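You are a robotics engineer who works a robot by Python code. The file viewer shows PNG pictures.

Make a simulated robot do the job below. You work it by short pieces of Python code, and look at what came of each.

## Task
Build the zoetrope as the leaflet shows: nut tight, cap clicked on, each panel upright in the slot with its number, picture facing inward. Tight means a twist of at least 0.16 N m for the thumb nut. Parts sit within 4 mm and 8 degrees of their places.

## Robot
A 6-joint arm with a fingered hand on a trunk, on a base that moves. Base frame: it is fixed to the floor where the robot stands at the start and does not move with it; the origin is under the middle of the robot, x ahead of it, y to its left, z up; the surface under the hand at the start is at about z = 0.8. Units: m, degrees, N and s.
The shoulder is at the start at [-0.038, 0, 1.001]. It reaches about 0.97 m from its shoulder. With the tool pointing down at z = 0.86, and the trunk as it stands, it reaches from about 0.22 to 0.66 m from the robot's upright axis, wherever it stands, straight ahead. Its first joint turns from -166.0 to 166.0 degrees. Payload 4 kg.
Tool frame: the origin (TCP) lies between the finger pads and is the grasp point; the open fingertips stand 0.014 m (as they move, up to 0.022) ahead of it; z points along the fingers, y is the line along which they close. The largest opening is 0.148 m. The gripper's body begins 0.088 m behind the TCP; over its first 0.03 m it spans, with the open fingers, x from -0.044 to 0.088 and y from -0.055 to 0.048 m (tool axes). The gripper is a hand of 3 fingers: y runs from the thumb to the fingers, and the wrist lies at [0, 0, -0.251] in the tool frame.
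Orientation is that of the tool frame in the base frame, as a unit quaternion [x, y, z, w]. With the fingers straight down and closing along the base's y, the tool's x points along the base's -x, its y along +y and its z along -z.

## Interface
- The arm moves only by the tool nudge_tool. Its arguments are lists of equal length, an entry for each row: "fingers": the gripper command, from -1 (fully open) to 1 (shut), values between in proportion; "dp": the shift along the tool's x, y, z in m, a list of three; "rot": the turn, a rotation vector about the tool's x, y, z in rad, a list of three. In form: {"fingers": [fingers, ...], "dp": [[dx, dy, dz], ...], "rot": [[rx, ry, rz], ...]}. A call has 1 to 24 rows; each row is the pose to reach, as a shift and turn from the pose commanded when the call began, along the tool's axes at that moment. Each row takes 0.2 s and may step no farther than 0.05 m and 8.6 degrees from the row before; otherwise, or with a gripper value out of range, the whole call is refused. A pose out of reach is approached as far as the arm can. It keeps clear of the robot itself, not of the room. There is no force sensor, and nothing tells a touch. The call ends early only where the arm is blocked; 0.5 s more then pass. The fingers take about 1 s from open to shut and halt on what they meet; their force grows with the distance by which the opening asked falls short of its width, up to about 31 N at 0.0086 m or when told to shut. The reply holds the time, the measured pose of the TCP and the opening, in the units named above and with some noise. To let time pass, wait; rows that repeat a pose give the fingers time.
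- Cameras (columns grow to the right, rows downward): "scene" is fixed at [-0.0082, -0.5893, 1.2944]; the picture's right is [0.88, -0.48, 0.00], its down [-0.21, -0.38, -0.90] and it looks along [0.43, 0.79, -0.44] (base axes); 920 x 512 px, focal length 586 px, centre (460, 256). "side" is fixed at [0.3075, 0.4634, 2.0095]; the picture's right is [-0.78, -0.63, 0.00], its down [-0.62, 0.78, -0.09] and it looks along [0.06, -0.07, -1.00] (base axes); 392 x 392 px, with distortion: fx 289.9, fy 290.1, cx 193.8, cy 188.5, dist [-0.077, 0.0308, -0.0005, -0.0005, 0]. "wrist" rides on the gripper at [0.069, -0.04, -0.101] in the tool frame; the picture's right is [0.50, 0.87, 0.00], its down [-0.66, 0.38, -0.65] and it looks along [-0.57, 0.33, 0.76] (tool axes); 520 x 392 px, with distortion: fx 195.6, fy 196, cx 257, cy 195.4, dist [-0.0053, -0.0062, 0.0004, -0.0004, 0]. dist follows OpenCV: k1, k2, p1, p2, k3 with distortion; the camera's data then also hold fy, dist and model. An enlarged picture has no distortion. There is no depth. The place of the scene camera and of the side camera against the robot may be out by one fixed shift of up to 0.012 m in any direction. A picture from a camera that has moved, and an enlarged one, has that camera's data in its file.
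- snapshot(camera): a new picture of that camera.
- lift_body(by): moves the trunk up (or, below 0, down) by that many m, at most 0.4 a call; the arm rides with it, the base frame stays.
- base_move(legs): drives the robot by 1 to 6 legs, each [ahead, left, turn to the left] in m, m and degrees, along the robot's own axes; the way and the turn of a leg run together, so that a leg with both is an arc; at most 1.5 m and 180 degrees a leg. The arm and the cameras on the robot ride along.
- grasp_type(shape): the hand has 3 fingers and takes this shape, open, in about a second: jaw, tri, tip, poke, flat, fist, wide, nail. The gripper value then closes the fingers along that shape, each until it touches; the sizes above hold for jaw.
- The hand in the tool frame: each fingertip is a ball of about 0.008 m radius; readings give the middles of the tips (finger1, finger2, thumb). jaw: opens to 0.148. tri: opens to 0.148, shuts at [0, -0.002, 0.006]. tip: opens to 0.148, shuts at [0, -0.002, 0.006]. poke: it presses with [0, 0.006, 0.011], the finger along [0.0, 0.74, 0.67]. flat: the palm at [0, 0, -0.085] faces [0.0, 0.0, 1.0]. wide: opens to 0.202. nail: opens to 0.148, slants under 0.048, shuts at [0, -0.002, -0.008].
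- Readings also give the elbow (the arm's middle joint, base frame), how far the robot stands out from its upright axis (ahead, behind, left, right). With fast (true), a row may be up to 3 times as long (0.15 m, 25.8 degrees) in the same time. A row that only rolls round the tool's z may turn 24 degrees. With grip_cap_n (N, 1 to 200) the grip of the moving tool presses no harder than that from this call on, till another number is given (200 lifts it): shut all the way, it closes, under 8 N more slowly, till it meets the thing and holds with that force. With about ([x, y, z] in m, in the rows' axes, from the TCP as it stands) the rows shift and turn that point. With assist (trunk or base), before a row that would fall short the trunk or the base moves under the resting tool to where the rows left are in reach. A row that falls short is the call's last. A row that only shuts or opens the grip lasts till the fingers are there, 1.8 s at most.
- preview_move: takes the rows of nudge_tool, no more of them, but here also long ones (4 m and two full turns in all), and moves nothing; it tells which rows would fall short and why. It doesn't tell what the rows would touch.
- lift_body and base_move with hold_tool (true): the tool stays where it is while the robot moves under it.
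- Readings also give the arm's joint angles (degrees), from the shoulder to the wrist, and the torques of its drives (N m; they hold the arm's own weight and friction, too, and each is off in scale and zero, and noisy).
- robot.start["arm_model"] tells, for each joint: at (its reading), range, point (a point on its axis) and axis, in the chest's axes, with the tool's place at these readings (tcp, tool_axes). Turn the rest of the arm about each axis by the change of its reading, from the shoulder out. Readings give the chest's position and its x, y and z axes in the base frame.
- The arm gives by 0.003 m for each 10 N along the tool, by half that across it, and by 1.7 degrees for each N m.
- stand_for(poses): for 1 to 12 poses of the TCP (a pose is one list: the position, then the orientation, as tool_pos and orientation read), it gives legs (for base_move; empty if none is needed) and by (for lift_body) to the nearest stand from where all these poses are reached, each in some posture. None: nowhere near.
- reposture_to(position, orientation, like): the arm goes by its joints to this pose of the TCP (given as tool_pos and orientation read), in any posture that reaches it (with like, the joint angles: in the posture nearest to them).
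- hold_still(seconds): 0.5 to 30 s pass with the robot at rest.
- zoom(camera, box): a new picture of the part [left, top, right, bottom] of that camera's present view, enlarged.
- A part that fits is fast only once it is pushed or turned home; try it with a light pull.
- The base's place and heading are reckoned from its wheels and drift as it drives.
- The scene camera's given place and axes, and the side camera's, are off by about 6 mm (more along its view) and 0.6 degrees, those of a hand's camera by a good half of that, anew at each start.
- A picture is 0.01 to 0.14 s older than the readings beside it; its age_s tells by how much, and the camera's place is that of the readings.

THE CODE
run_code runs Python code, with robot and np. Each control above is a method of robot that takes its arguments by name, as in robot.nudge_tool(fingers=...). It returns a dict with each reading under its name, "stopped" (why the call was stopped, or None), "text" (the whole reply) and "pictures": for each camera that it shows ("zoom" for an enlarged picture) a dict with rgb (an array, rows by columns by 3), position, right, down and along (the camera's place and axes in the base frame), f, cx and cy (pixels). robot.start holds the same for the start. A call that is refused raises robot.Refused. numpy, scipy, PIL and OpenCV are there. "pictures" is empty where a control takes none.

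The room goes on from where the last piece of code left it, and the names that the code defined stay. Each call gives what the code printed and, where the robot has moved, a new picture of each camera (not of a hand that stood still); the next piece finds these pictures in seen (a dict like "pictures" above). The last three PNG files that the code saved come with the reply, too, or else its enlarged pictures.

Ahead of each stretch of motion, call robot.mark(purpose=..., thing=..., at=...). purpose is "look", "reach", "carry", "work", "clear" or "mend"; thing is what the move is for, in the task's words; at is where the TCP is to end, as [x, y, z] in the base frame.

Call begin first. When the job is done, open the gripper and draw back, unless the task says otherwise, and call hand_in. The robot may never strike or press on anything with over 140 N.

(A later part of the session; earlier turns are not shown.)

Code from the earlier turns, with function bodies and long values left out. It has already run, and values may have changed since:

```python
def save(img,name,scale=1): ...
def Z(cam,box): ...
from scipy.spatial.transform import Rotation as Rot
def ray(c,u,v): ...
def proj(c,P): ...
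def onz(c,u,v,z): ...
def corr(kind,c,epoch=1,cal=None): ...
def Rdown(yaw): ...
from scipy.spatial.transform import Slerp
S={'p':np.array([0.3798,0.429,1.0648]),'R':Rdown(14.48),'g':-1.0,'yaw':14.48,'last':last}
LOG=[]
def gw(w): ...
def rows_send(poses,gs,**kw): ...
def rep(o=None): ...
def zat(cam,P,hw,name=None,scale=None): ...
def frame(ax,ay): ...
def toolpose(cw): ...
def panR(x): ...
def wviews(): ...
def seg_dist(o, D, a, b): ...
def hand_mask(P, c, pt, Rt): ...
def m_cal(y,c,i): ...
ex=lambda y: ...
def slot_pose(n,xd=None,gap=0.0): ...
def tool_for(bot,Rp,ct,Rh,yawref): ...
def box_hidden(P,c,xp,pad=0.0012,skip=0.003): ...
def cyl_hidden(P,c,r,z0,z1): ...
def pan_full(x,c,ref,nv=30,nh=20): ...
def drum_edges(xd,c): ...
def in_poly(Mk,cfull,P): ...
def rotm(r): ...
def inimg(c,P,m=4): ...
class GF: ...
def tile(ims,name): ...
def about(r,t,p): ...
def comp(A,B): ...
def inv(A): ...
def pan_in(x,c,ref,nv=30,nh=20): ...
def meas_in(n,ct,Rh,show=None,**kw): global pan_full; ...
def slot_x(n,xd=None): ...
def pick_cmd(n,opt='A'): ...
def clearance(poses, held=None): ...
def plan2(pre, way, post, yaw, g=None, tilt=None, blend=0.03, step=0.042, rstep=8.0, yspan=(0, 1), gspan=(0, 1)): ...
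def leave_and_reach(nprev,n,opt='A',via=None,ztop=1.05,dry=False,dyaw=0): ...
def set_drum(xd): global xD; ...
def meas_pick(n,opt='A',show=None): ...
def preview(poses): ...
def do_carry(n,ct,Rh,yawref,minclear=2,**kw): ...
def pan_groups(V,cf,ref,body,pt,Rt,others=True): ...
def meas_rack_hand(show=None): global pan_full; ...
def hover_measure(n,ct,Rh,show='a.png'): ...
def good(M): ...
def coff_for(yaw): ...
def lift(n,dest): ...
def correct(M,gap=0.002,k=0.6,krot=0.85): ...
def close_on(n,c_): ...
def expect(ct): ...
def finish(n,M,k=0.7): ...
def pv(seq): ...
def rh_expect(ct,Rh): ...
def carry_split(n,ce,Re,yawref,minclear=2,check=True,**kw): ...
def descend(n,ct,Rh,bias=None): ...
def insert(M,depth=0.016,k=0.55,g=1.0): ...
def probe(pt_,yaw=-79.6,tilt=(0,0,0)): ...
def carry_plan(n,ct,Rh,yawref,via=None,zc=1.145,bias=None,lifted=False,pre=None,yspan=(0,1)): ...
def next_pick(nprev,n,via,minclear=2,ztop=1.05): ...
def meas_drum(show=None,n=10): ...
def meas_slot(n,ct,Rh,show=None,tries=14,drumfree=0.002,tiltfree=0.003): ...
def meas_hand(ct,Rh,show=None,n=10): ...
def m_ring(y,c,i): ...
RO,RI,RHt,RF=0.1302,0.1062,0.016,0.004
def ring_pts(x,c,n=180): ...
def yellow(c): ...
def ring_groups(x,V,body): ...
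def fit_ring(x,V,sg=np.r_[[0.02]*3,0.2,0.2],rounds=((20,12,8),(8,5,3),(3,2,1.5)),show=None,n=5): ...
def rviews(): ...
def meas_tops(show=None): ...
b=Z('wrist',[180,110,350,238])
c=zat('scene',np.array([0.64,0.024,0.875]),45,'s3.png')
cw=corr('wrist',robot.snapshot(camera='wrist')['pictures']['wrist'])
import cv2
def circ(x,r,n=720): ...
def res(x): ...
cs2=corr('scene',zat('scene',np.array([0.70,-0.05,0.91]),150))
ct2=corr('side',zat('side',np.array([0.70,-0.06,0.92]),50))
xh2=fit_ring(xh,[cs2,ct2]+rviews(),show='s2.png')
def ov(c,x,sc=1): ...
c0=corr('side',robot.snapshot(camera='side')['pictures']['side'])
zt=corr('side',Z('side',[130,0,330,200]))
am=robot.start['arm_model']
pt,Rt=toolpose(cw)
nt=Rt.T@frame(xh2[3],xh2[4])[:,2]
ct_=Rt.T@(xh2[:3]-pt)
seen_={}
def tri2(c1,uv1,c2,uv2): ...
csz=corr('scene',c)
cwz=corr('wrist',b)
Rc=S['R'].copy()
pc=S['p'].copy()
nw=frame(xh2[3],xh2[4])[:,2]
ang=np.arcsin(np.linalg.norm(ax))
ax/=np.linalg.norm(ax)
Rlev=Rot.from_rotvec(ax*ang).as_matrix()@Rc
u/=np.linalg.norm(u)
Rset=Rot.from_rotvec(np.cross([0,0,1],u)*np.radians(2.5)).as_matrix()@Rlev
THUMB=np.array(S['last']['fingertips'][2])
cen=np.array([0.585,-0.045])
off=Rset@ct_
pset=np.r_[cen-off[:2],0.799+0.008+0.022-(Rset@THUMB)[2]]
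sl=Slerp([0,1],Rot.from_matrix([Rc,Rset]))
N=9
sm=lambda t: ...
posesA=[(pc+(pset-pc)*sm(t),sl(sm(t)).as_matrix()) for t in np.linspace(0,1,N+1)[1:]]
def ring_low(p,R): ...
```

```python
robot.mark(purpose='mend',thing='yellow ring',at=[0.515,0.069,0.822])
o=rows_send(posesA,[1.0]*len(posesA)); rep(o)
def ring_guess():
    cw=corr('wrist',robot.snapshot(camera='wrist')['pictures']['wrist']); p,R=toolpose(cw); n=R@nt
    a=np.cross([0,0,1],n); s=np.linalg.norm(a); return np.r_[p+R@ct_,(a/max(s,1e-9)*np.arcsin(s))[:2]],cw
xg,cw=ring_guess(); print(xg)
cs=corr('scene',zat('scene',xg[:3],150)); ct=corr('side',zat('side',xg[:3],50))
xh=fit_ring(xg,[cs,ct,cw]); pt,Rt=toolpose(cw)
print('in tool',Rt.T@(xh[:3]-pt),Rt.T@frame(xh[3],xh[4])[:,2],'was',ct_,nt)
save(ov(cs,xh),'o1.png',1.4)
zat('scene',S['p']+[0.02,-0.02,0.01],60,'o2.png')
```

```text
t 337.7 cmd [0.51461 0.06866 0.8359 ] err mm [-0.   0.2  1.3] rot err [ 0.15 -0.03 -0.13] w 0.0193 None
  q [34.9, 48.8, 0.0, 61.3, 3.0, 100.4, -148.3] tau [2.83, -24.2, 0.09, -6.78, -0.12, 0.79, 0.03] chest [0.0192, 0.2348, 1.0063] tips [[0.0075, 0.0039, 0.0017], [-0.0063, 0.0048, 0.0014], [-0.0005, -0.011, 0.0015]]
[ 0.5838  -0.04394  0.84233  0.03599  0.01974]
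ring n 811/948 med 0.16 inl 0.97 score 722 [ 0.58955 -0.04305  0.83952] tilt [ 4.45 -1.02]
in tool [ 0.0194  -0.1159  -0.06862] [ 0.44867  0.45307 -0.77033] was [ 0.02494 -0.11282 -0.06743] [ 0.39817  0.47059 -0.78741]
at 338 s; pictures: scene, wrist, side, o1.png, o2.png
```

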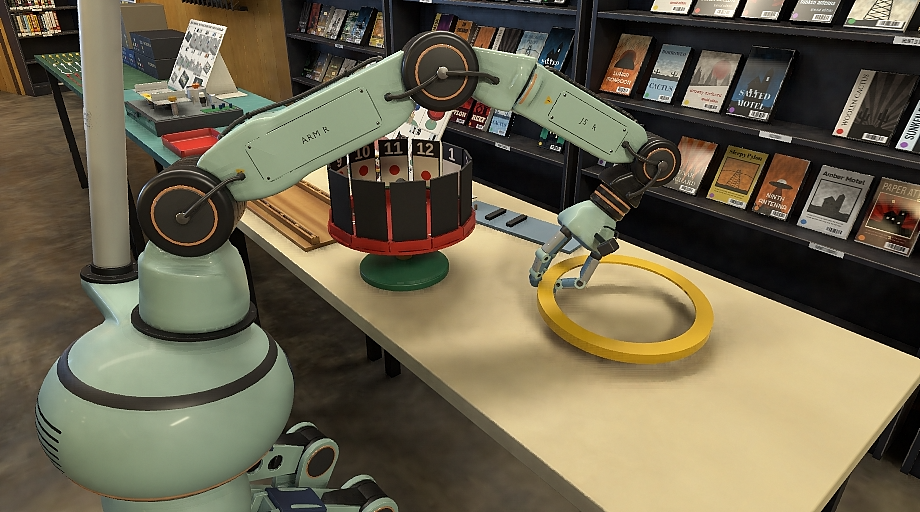

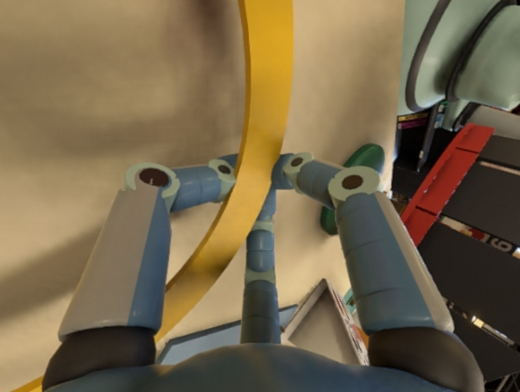

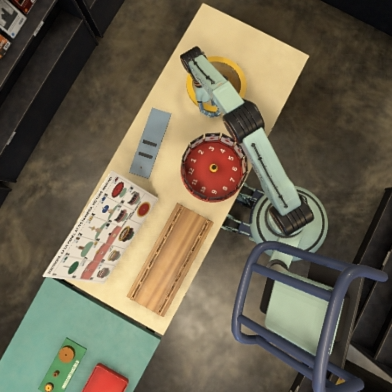

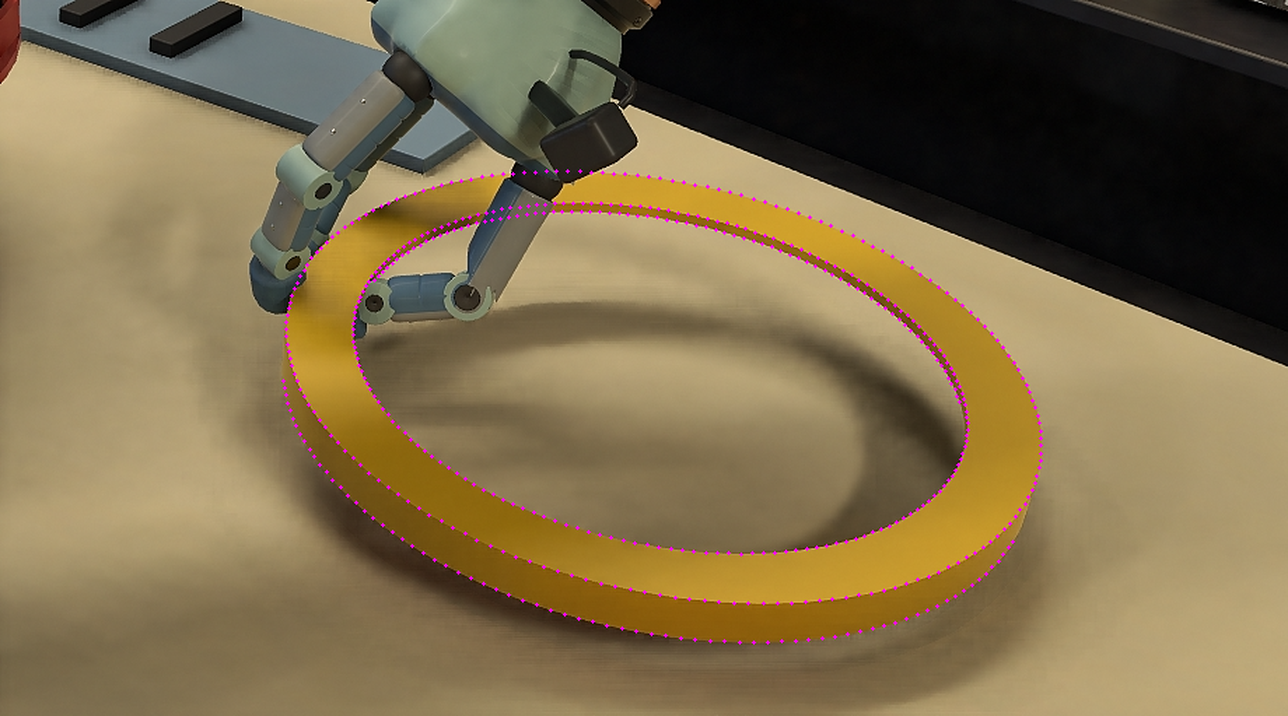

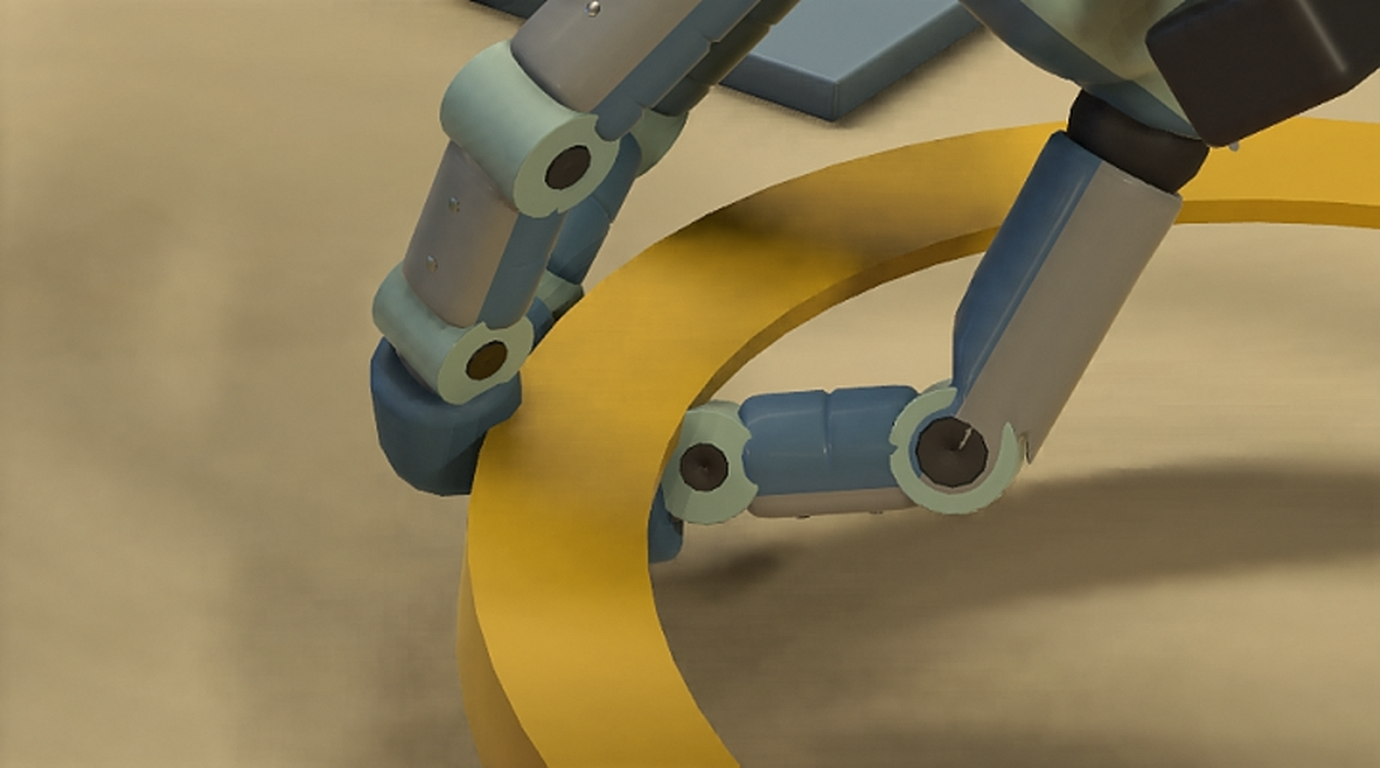

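```python
p0=S['p'].copy(); R0=S['R'].copy()
u=np.r_[(xh[:3]-pt)[:2],0]; u/=np.linalg.norm(u); yawE=float(np.degrees(np.arctan2(u[1],u[0]))+90); print(yawE)
sl=Slerp([0,1],Rot.from_matrix([R0,Rdown(yawE)])); T0=p0+R0@THUMB; print(T0)
poses=[];gs=[]
for dz,f in ((-0.007,0.005),(-0.013,0.015),(-0.0165,0.03)):
    R=sl(f).as_matrix(); poses.append((T0+[0,0,dz]-R@THUMB,R)); gs.append(1.0)
for w,f,s,h in ((0.028,0.08,0.004,0.0045),(0.038,0.20,0.009,0.003),(0.048,0.37,0.015,0.0025),(0.057,0.55,0.021,0.0025),(0.064,0.73,0.027,0.0025),(0.070,0.89,0.033,0.0025),(0.075,1.0,0.038,0.0025)):
    R=sl(f).as_matrix(); tp=np.array([0,-(w/2+0.008),0.006]); T=np.r_[(T0+u*s)[:2],0.799+0.008+h]
    poses.append((T-R@tp,R)); gs.append(gw(w))
for (p,R),g in zip(poses,gs):
    w=max(0.148*(1-g)/2,0); r=w/2+0.008
    F=[p+R@np.array([sx*0.866*r,0.5*r,0.006]) for sx in (1,-1)]
    print(p.round(4),round(g,2),[(round(np.linalg.norm((f-xh[:3])[:2]),3),round(f[2]-0.799,3)) for f in F])
print(preview(poses))
posesB,gsB=poses,gs
```

```text
33.90863657019234
[0.51851 0.06087 0.829  ]
[0.5146 0.0687 0.8289] 1.0 [(np.float64(0.14), np.float64(0.03)), (np.float64(0.142), np.float64(0.025))]
[0.5145 0.0687 0.8228] 1.0 [(np.float64(0.14), np.float64(0.024)), (np.float64(0.142), np.float64(0.018))]
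[0.5145 0.0687 0.8193] 1.0 [(np.float64(0.14), np.float64(0.02)), (np.float64(0.142), np.float64(0.015))]
[0.5147 0.0735 0.8266] 0.62 [(np.float64(0.15), np.float64(0.035)), (np.float64(0.154), np.float64(0.021))]
[0.514  0.0736 0.8263] 0.49 [(np.float64(0.153), np.float64(0.035)), (np.float64(0.158), np.float64(0.02))]
[0.5132 0.0732 0.8256] 0.35 [(np.float64(0.157), np.float64(0.034)), (np.float64(0.16), np.float64(0.019))]
[0.5126 0.0725 0.824 ] 0.23 [(np.float64(0.16), np.float64(0.03)), (np.float64(0.162), np.float64(0.018))]
[0.5126 0.071  0.8212] 0.14 [(np.float64(0.162), np.float64(0.023)), (np.float64(0.162), np.float64(0.015))]
[0.5133 0.0689 0.818 ] 0.05 [(np.float64(0.162), np.float64(0.016)), (np.float64(0.162), np.float64(0.013))]
[0.5143 0.0671 0.8155] -0.01 [(np.float64(0.161), np.float64(0.01)), (np.float64(0.161), np.float64(0.01))]
every row is in reach
fingertips at the last pose, as now bent (base frame): [[0.506, 0.066, 0.814], [0.517, 0.073, 0.815], [0.52, 0.057, 0.814]]
at 338 s; pictures: scene, wrist, side
```

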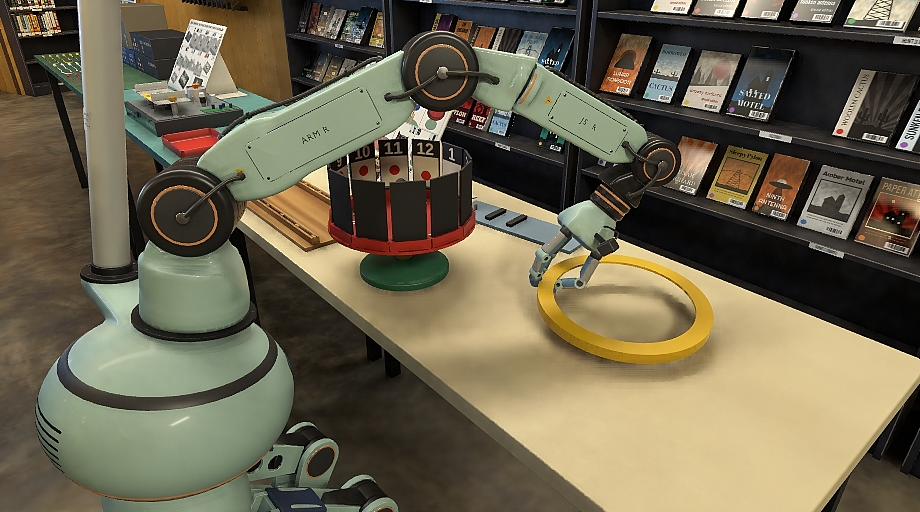

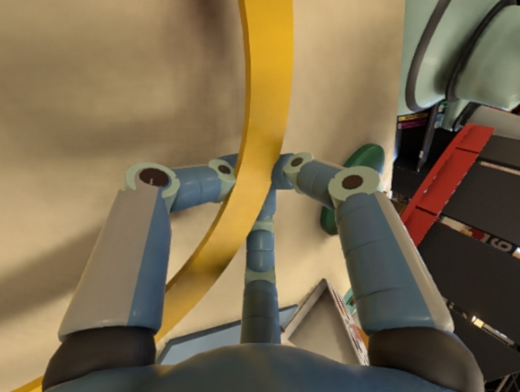

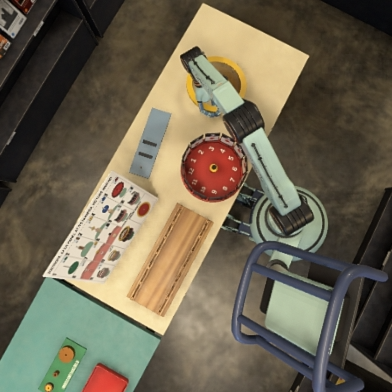

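```python
robot.mark(purpose='mend',thing='yellow ring',at=posesB[-1][0].tolist())
o=rows_send(posesB[:3],gsB[:3]); rep(o)
zat('scene',S['p']+[0.06,-0.09,0.0],130,'o1.png')
o=rows_send(posesB[3:],gsB[3:]); S['yaw']=yawE; rep(o)
zat('scene',S['p']+[0.06,-0.09,0.0],130,'o2.png')
```

```text
t 338.8 cmd [0.51448 0.06871 0.81927] err mm [-0.8 -0.2 -0.7] rot err [ 0.19  0.11 -0.07] w 0.0186 None
  q [34.7, 49.2, 0.0, 63.2, 3.2, 97.0, -148.2] tau [2.83, -25.1, -0.23, -6.02, -0.24, 0.69, 0.0] chest [0.0193, 0.2348, 1.0063] tips [[0.0075, 0.0039, 0.0017], [-0.0063, 0.0048, 0.0014], [-0.0005, -0.011, 0.0015]]
t 340.6 cmd [0.51432 0.06709 0.8155 ] err mm [-1.7 -1.4  0.3] rot err [-0.11 -0.03  0.17] w 0.0745 None
  q [36.5, 23.7, 0.0, 104.4, 9.7, 43.1, -152.6] tau [1.37, -18.45, -0.27, -5.6, -0.07, 0.04, -0.04] chest [0.0191, 0.2349, 1.0063] tips [[0.0391, 0.0218, 0.0059], [-0.0377, 0.0222, 0.0053], [0.0, -0.0461, 0.0055]]
at 341 s; pictures: scene, wrist, side, o1.png, o2.png
```

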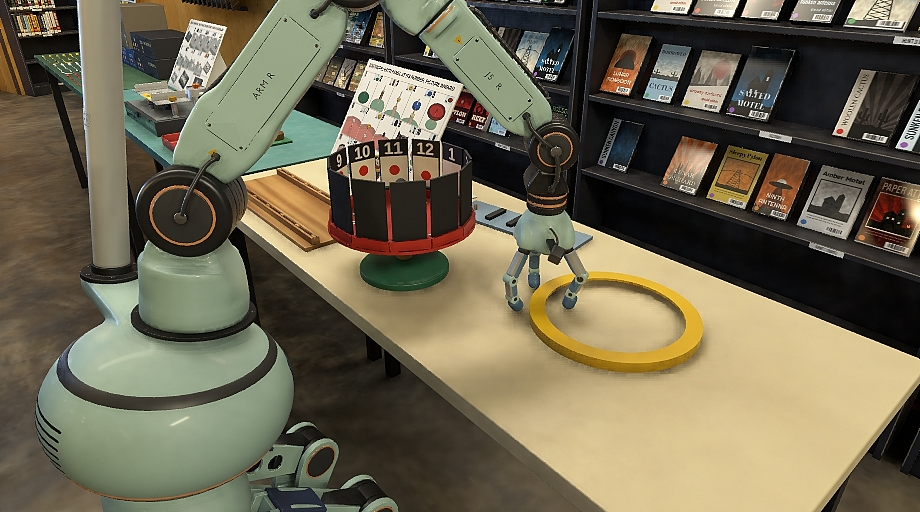

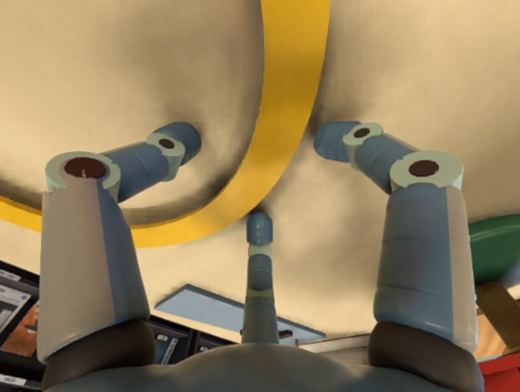

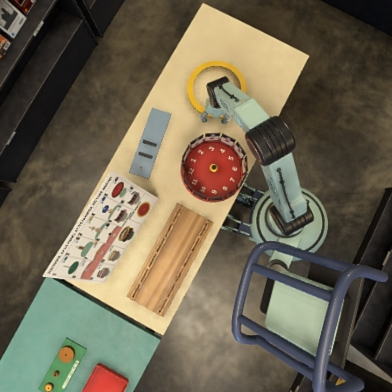

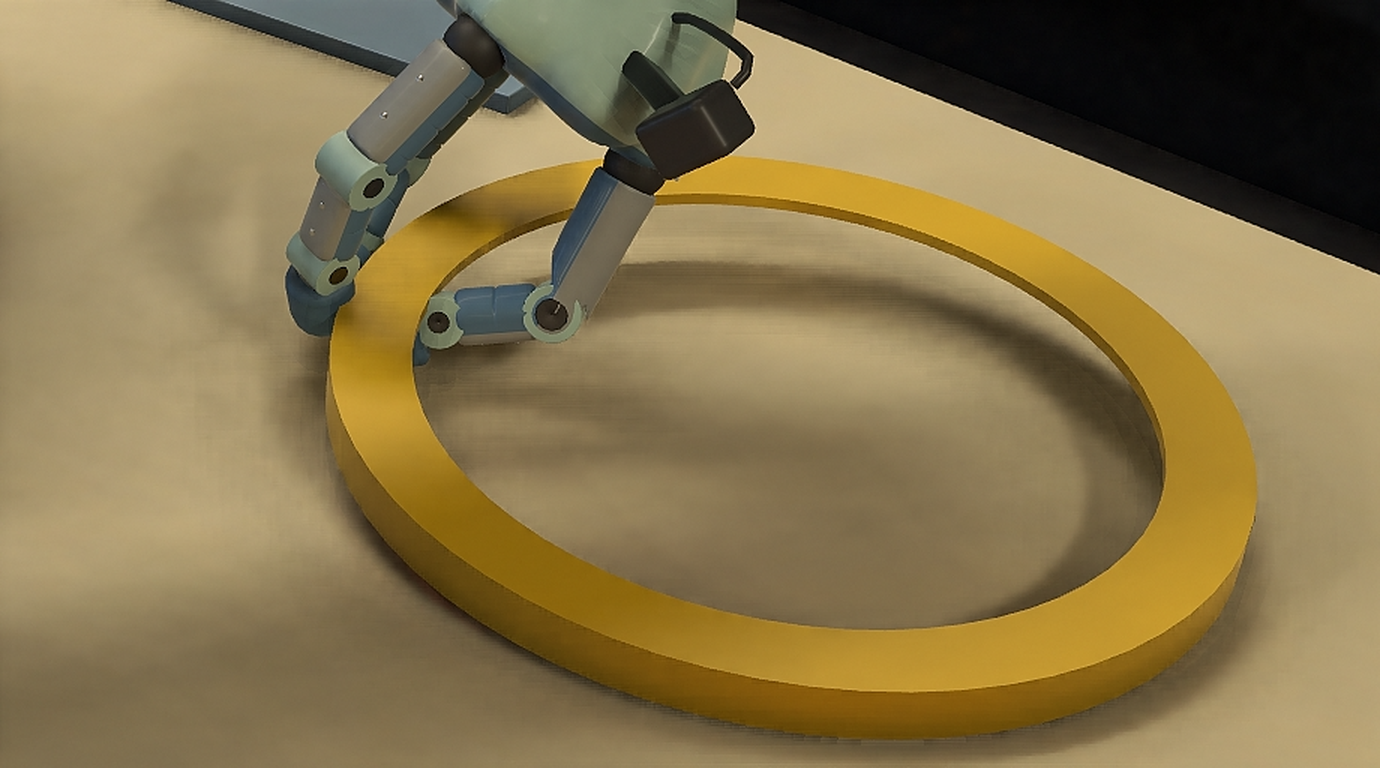

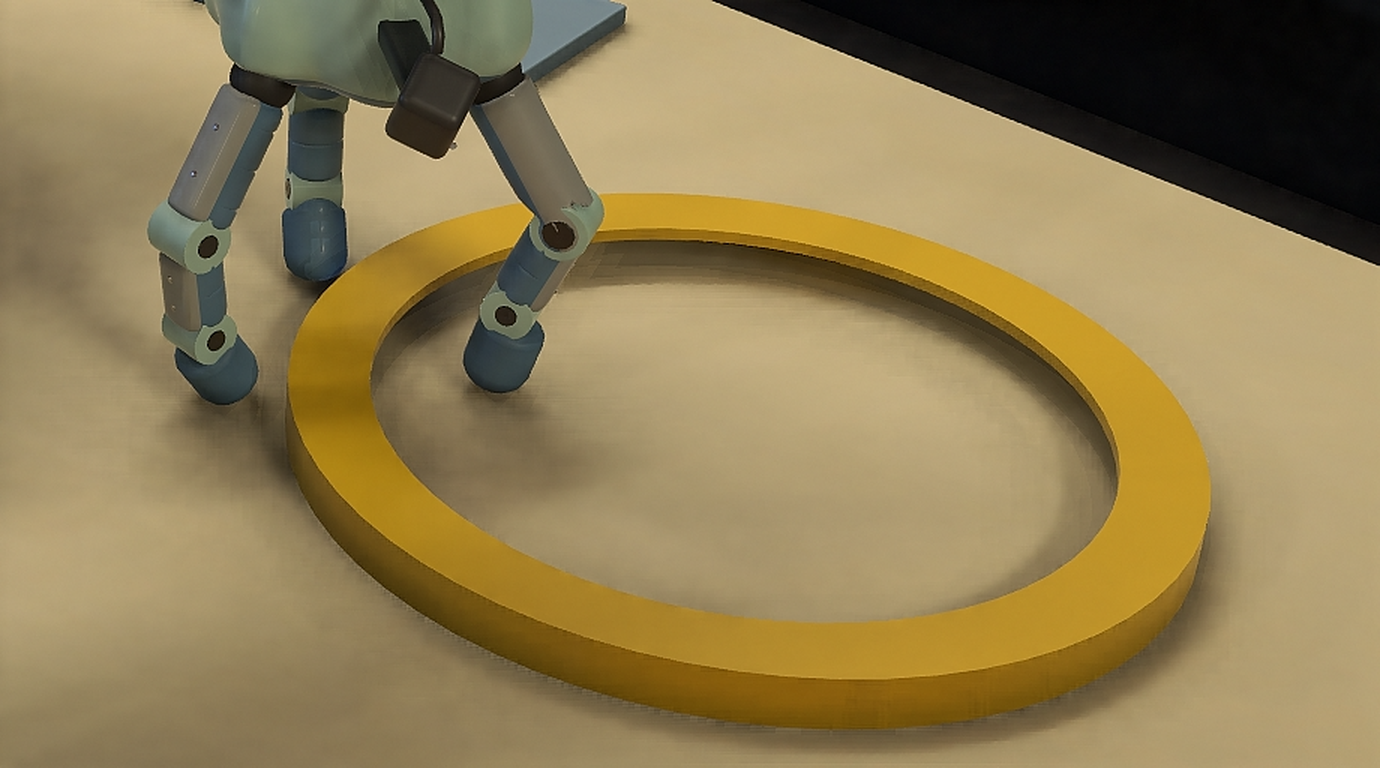

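```python
cw=corr('wrist',robot.snapshot(camera='wrist')['pictures']['wrist'])
xg=np.array([0.582,-0.035,0.815,0,0.]); cs=corr('scene',zat('scene',xg[:3],150)); ct=corr('side',zat('side',xg[:3],50))
xr=fit_ring(xg,[cs,ct,cw],sg=np.r_[0.02,0.02,0.003,0.02,0.02]); xrw=fit_ring(xr,[cw]+rviews(),sg=np.r_[0.02,0.02,0.003,0.02,0.02],rounds=((8,5,3),(3,2,1.5)))
print(coff_for(25.0), S['p']-toolpose(cw)[0])
tgt=np.r_[xrw[:2],0.842]+np.r_[coff_for(25.0)[:2],0]
p0=S['p'].copy()
poses,gs=plan2([p0+[0,0,0.010]],[p0+[0,0,0.036],np.r_[tgt[:2],0.8515]],[tgt],25.0,g=-1.0,blend=0.02,gspan=(0.25,1),yspan=(0.2,1))
for (p,R),g in zip(poses,gs): print(p.round(4),round(g,2))
print(preview(poses))
```

```text
ring n 889/1036 med 0.17 inl 0.91 score 755 [ 0.58046 -0.03621  0.8145 ] tilt [-0.03  0.03]
ring n 316/342 med 0.23 inl 0.87 score 240 [ 0.57986 -0.03452  0.81462] tilt [-0.21  0.02]
[-0.00028 -0.00043  0.0007 ] [ 0.00105 -0.0008   0.00117]
[0.5143 0.0671 0.8255] -0.01
[0.5238 0.0523 0.8514] -0.01
[0.5432 0.0219 0.8515] -0.34
[ 0.5626 -0.0084  0.8515] -0.67
[ 0.5796 -0.035   0.842 ] -1.0
every row is in reach
fingertips at the last pose, as now bent (base frame): [[0.535, -0.032, 0.836], [0.604, 0.001, 0.836], [0.599, -0.077, 0.836]]
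at 341 s; pictures: scene, wrist, side, 1256_zoom.png, 1257_zoom.png, 1258_zoom.png
```

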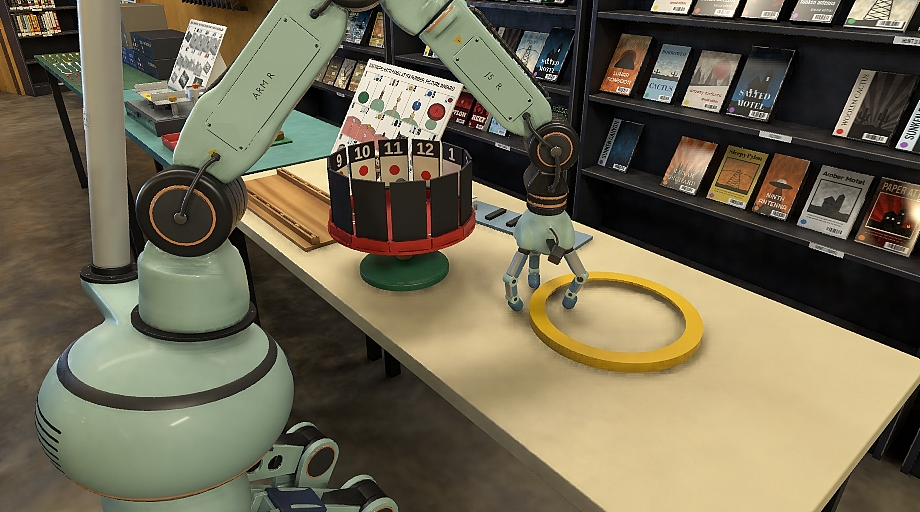

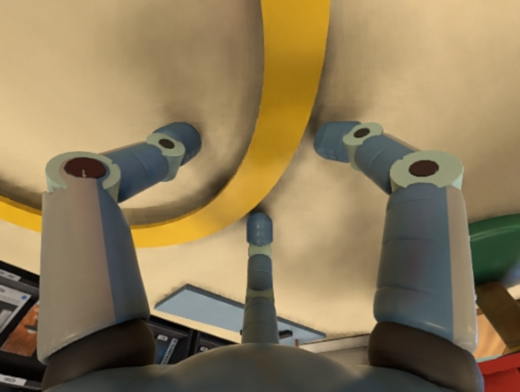

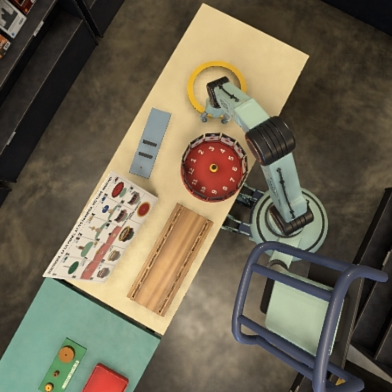

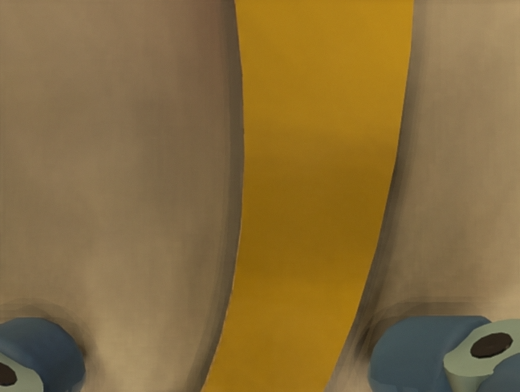

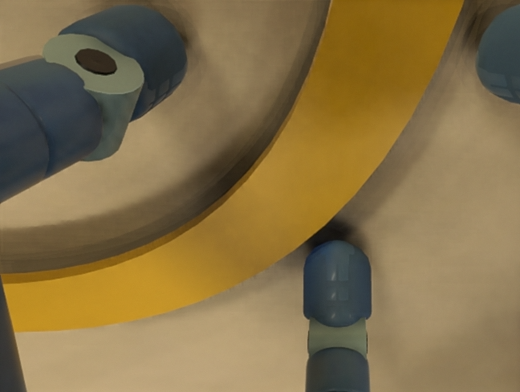

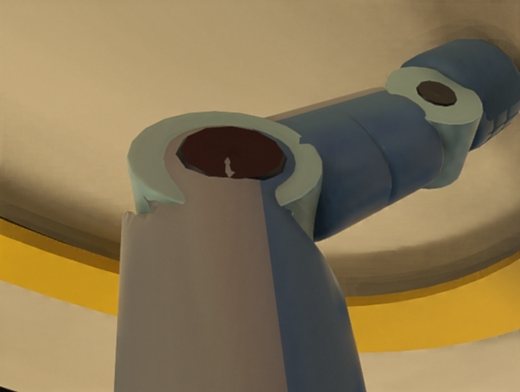

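```python
tgt[2]=0.835
poses,gs=plan2([p0+[0,0,0.012]],[p0+[0,0,0.034],np.r_[tgt[:2],0.848]],[tgt],25.0,g=-1.0,blend=0.02,gspan=(0.25,1),yspan=(0.2,1),step=0.03)
robot.mark(purpose='mend',thing='yellow ring',at=[float(tgt[0]),float(tgt[1]),0.807])
o=rows_send(poses,gs); S['yaw']=25.0; rep(o)
o=robot.grasp_type(shape='wide'); S['last']=o; S['g']=-1.0; rep(o)
zat('scene',S['p']+[0,0,0.01],130,'o1.png')
```

```text
t 342.3 cmd [ 0.57957 -0.03495  0.835  ] err mm [-0.8  0.2  0.4] rot err [0.11 0.02 0.18] w 0.1444 None
  q [43.7, 36.1, 0.0, 78.6, 9.3, 57.6, -148.9] tau [2.26, -22.22, -0.27, -6.55, -0.13, -0.03, -0.07] chest [0.0191, 0.235, 1.0063] tips [[0.0704, 0.0407, 0.0062], [-0.071, 0.0407, 0.0058], [0.0004, -0.0815, 0.0058]]
t 343.2 cmd [ 0.57957 -0.03495  0.835  ] err mm [-0.8  0.4  0.6] rot err [ 0.   -0.    0.18] w 0.202 None
  q [43.7, 35.9, 0.0, 78.8, 9.3, 57.4, -148.9] tau [2.43, -21.71, -0.08, -7.03, -0.06, -0.02, -0.02] chest [0.0191, 0.2349, 1.0063] tips [[0.0956, 0.0545, -0.0122], [-0.0945, 0.0554, -0.0111], [-0.0005, -0.1089, -0.0136]]
at 343 s; pictures: scene, wrist, side, o1.png
```

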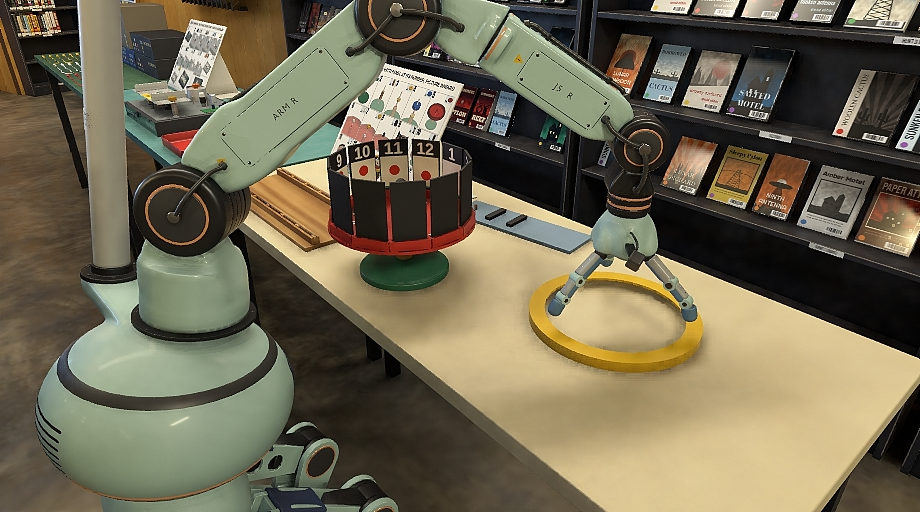

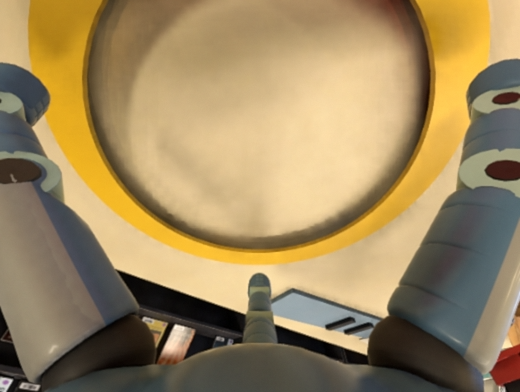

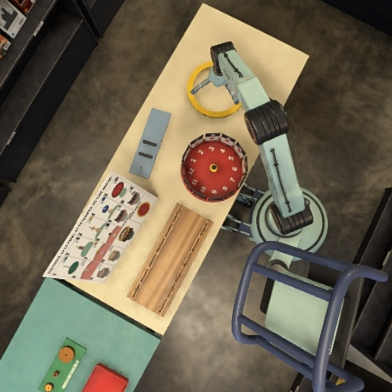

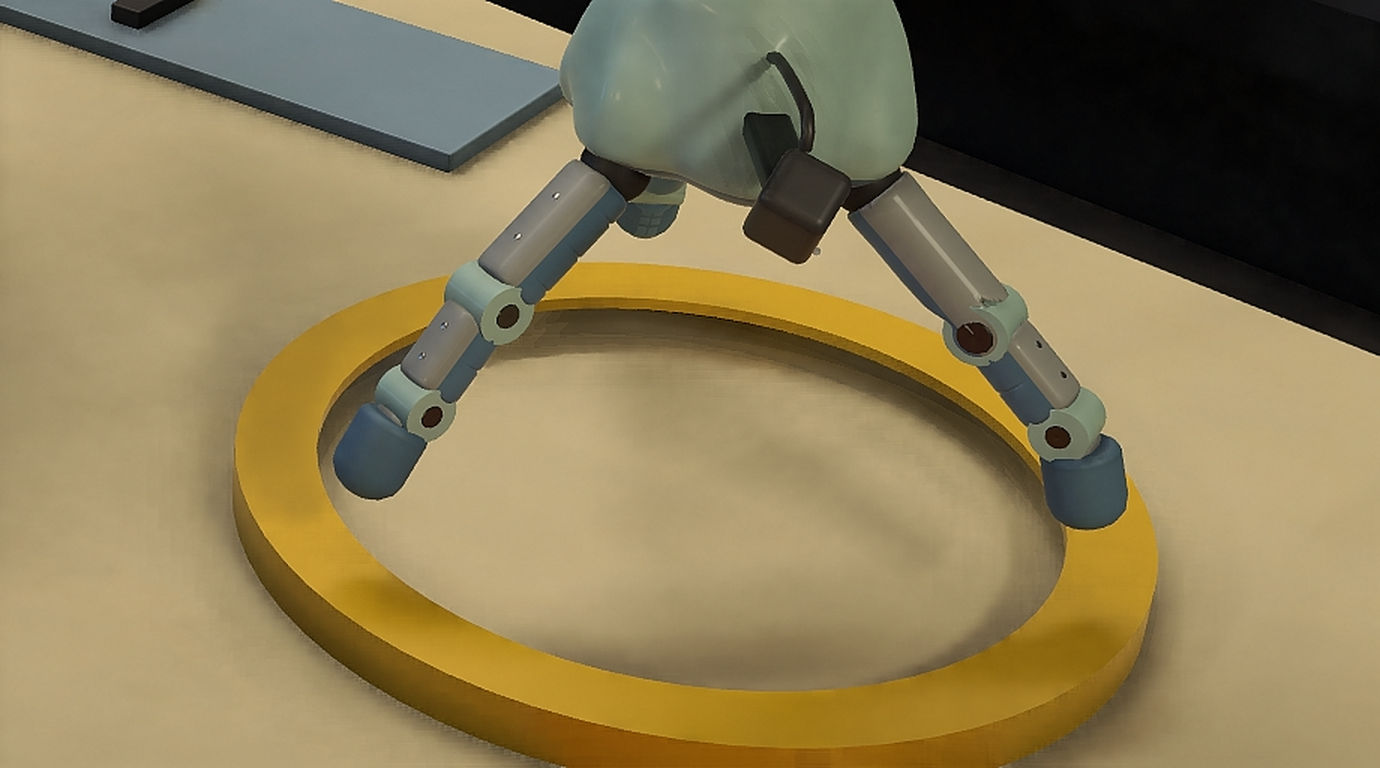

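```python
gW=lambda w:1-2*w/0.202
cw=corr('wrist',robot.snapshot(camera='wrist')['pictures']['wrist'])
xrw=fit_ring(xrw,[cw,corr('wrist',Z('wrist',[0,0,260,196])),corr('wrist',Z('wrist',[260,0,520,196])),corr('wrist',Z('wrist',[130,120,390,316]))],sg=np.r_[0.02,0.02,0.003,0.02,0.02],rounds=((8,5,3),(3,2,1.5)))
pt,Rt=toolpose(cw); print('tool',pt,'ring-tool',(xrw[:3]-pt)*1000)
d=np.r_[(xrw[:3]-pt)[:2],0]; d=d*0.7 if np.linalg.norm(d)>0.0012 else d*0
p0=S['p'].copy(); R0=S['R'].copy()
poses=[(p0+d*0.5+[0,0,-0.005],R0),(p0+d+[0,0,-0.012],R0),(p0+d+[0,0,-0.017],R0)]
o=rows_send(poses,[gW(0.170)]*3,grip_cap_n=10); rep(o)
zat('scene',S['p']+[0,0,0.01],130,'o1.png')
```

```text
ring n 790/800 med 0.26 inl 0.80 score 551 [ 0.57899 -0.03297  0.81394] tilt [-0.2  -0.03]
tool [ 0.57844 -0.03184  0.83404] ring-tool [  0.55546  -1.13369 -20.09862]
t 344.2 cmd [ 0.57996 -0.03574  0.818  ] err mm [-0.4 -0.7  0.3] rot err [ 0.   -0.    0.18] w 0.1757 None
  q [43.6, 37.3, 0.0, 79.2, 9.5, 55.6, -149.1] tau [2.64, -21.6, -0.07, -6.48, -0.08, -0.07, -0.04] chest [0.0191, 0.2349, 1.0063] tips [[0.0789, 0.0463, -0.0015], [-0.0799, 0.0461, -0.0013], [-0.0009, -0.0947, -0.0014]]
at 344 s; pictures: scene, wrist, side, o1.png
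```

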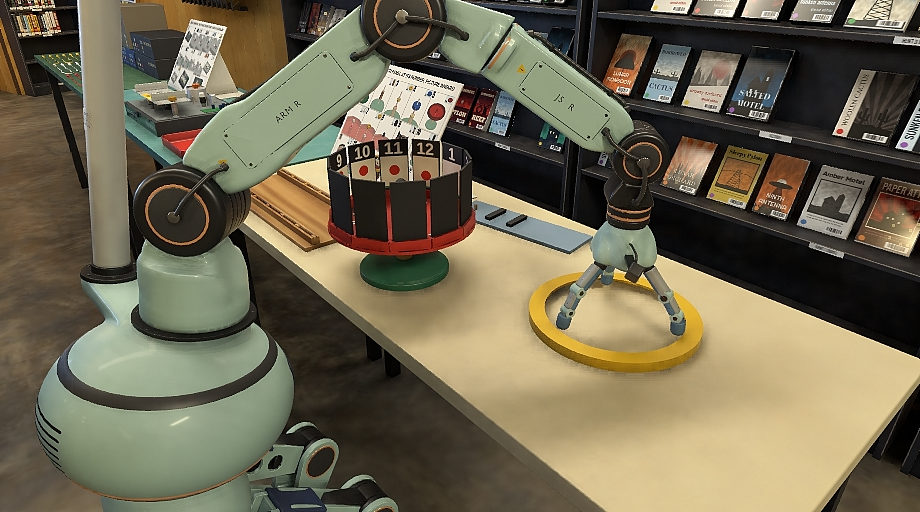

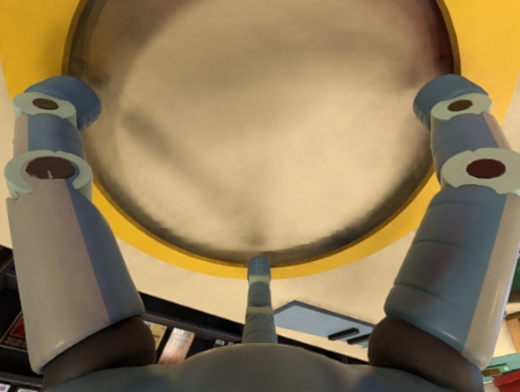

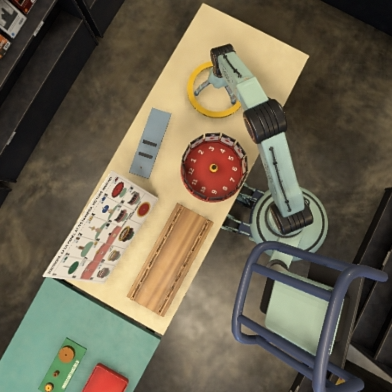

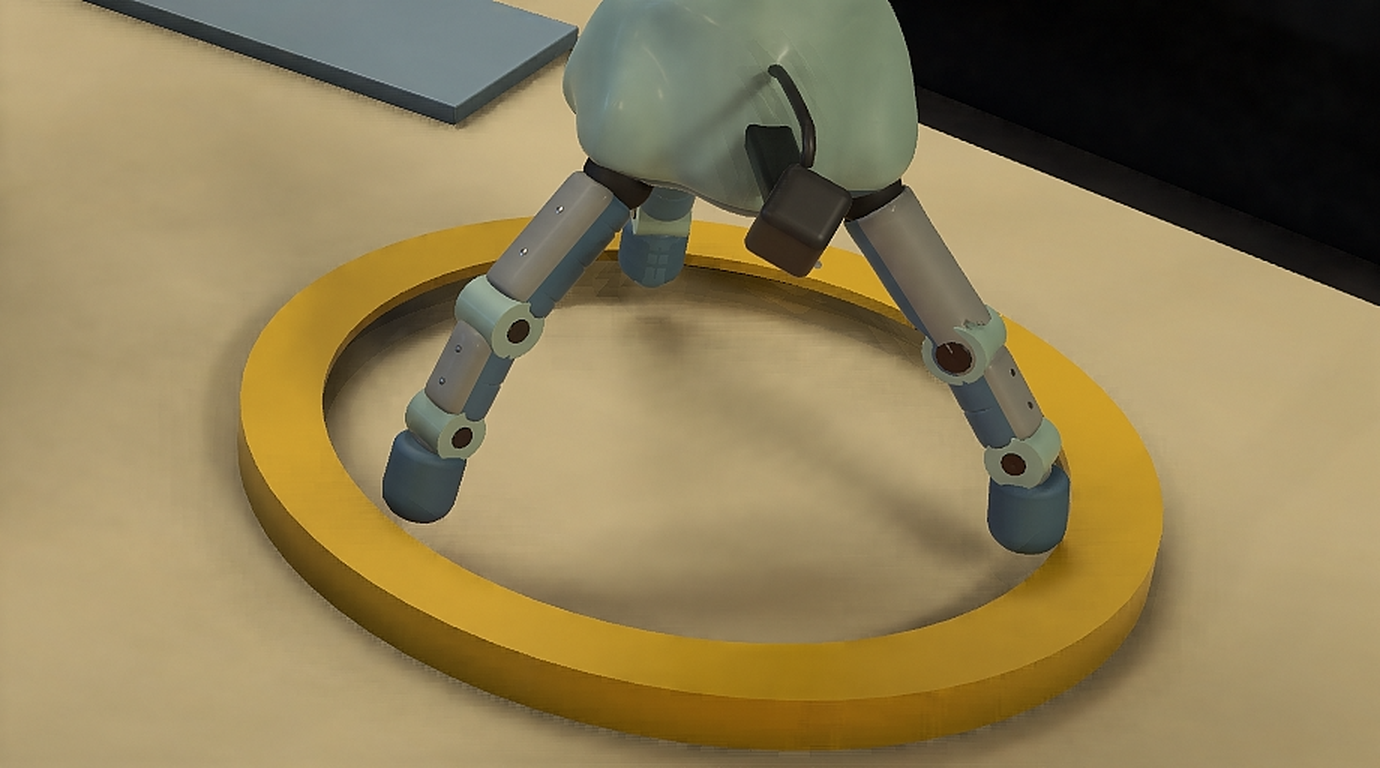

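```python
p0=S['p'].copy(); R0=S['R'].copy()
poses=[(np.r_[p0[:2],z],R0) for z in (0.811,0.807,0.8050)]
o=rows_send(poses+[poses[-1]],[gW(w) for w in (0.170,0.170,0.177,0.187)]); rep(o)
cw=corr('wrist',robot.snapshot(camera='wrist')['pictures']['wrist'])
def wviews(): return [corr('wrist',Z('wrist',[0,0,260,196])),corr('wrist',Z('wrist',[260,0,520,196])),corr('wrist',Z('wrist',[130,120,390,316]))]
cs=corr('scene',zat('scene',S['p']+[0,0,0.01],130,'o1.png'))
x1=fit_ring(xrw,[cw]+wviews(),rounds=((12,8,5),(3,2,1.5))); x2=fit_ring(xr,[cs,corr('side',zat('side',xr[:3],50))],rounds=((12,8,5),(3,2,1.5)))
pt,Rt=toolpose(cw); print('ring in tool',Rt.T@(x1[:3]-pt)*1000)
save(Z('wrist',[200,220,320,310])['rgb'],'o2.png',2)
```

```text
t 346.1 cmd [ 0.57996 -0.03574  0.805  ] err mm [-1.1 -1.7  1. ] rot err [ 0.25 -0.06  0.18] w 0.1828 None
  q [43.5, 38.4, 0.0, 79.4, 9.7, 54.4, -149.4] tau [2.64, -22.25, -0.15, -6.82, -0.14, 0.02, 0.01] chest [0.0192, 0.2349, 1.0063] tips [[0.0843, 0.0478, -0.0041], [-0.084, 0.0479, -0.0042], [-0.0001, -0.0974, -0.0054]]
ring n 419/498 med 0.41 inl 0.88 score 291 [ 0.58129 -0.03382  0.81471] tilt [-0.61  0.21]
ring n 703/763 med 0.17 inl 0.96 score 622 [ 0.58022 -0.03846  0.81512] tilt [-0.34 -0.11]
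ring in tool [-2.9423   0.19348 -8.54789]
at 346 s; pictures: scene, wrist, side, o1.png, o2.png
```

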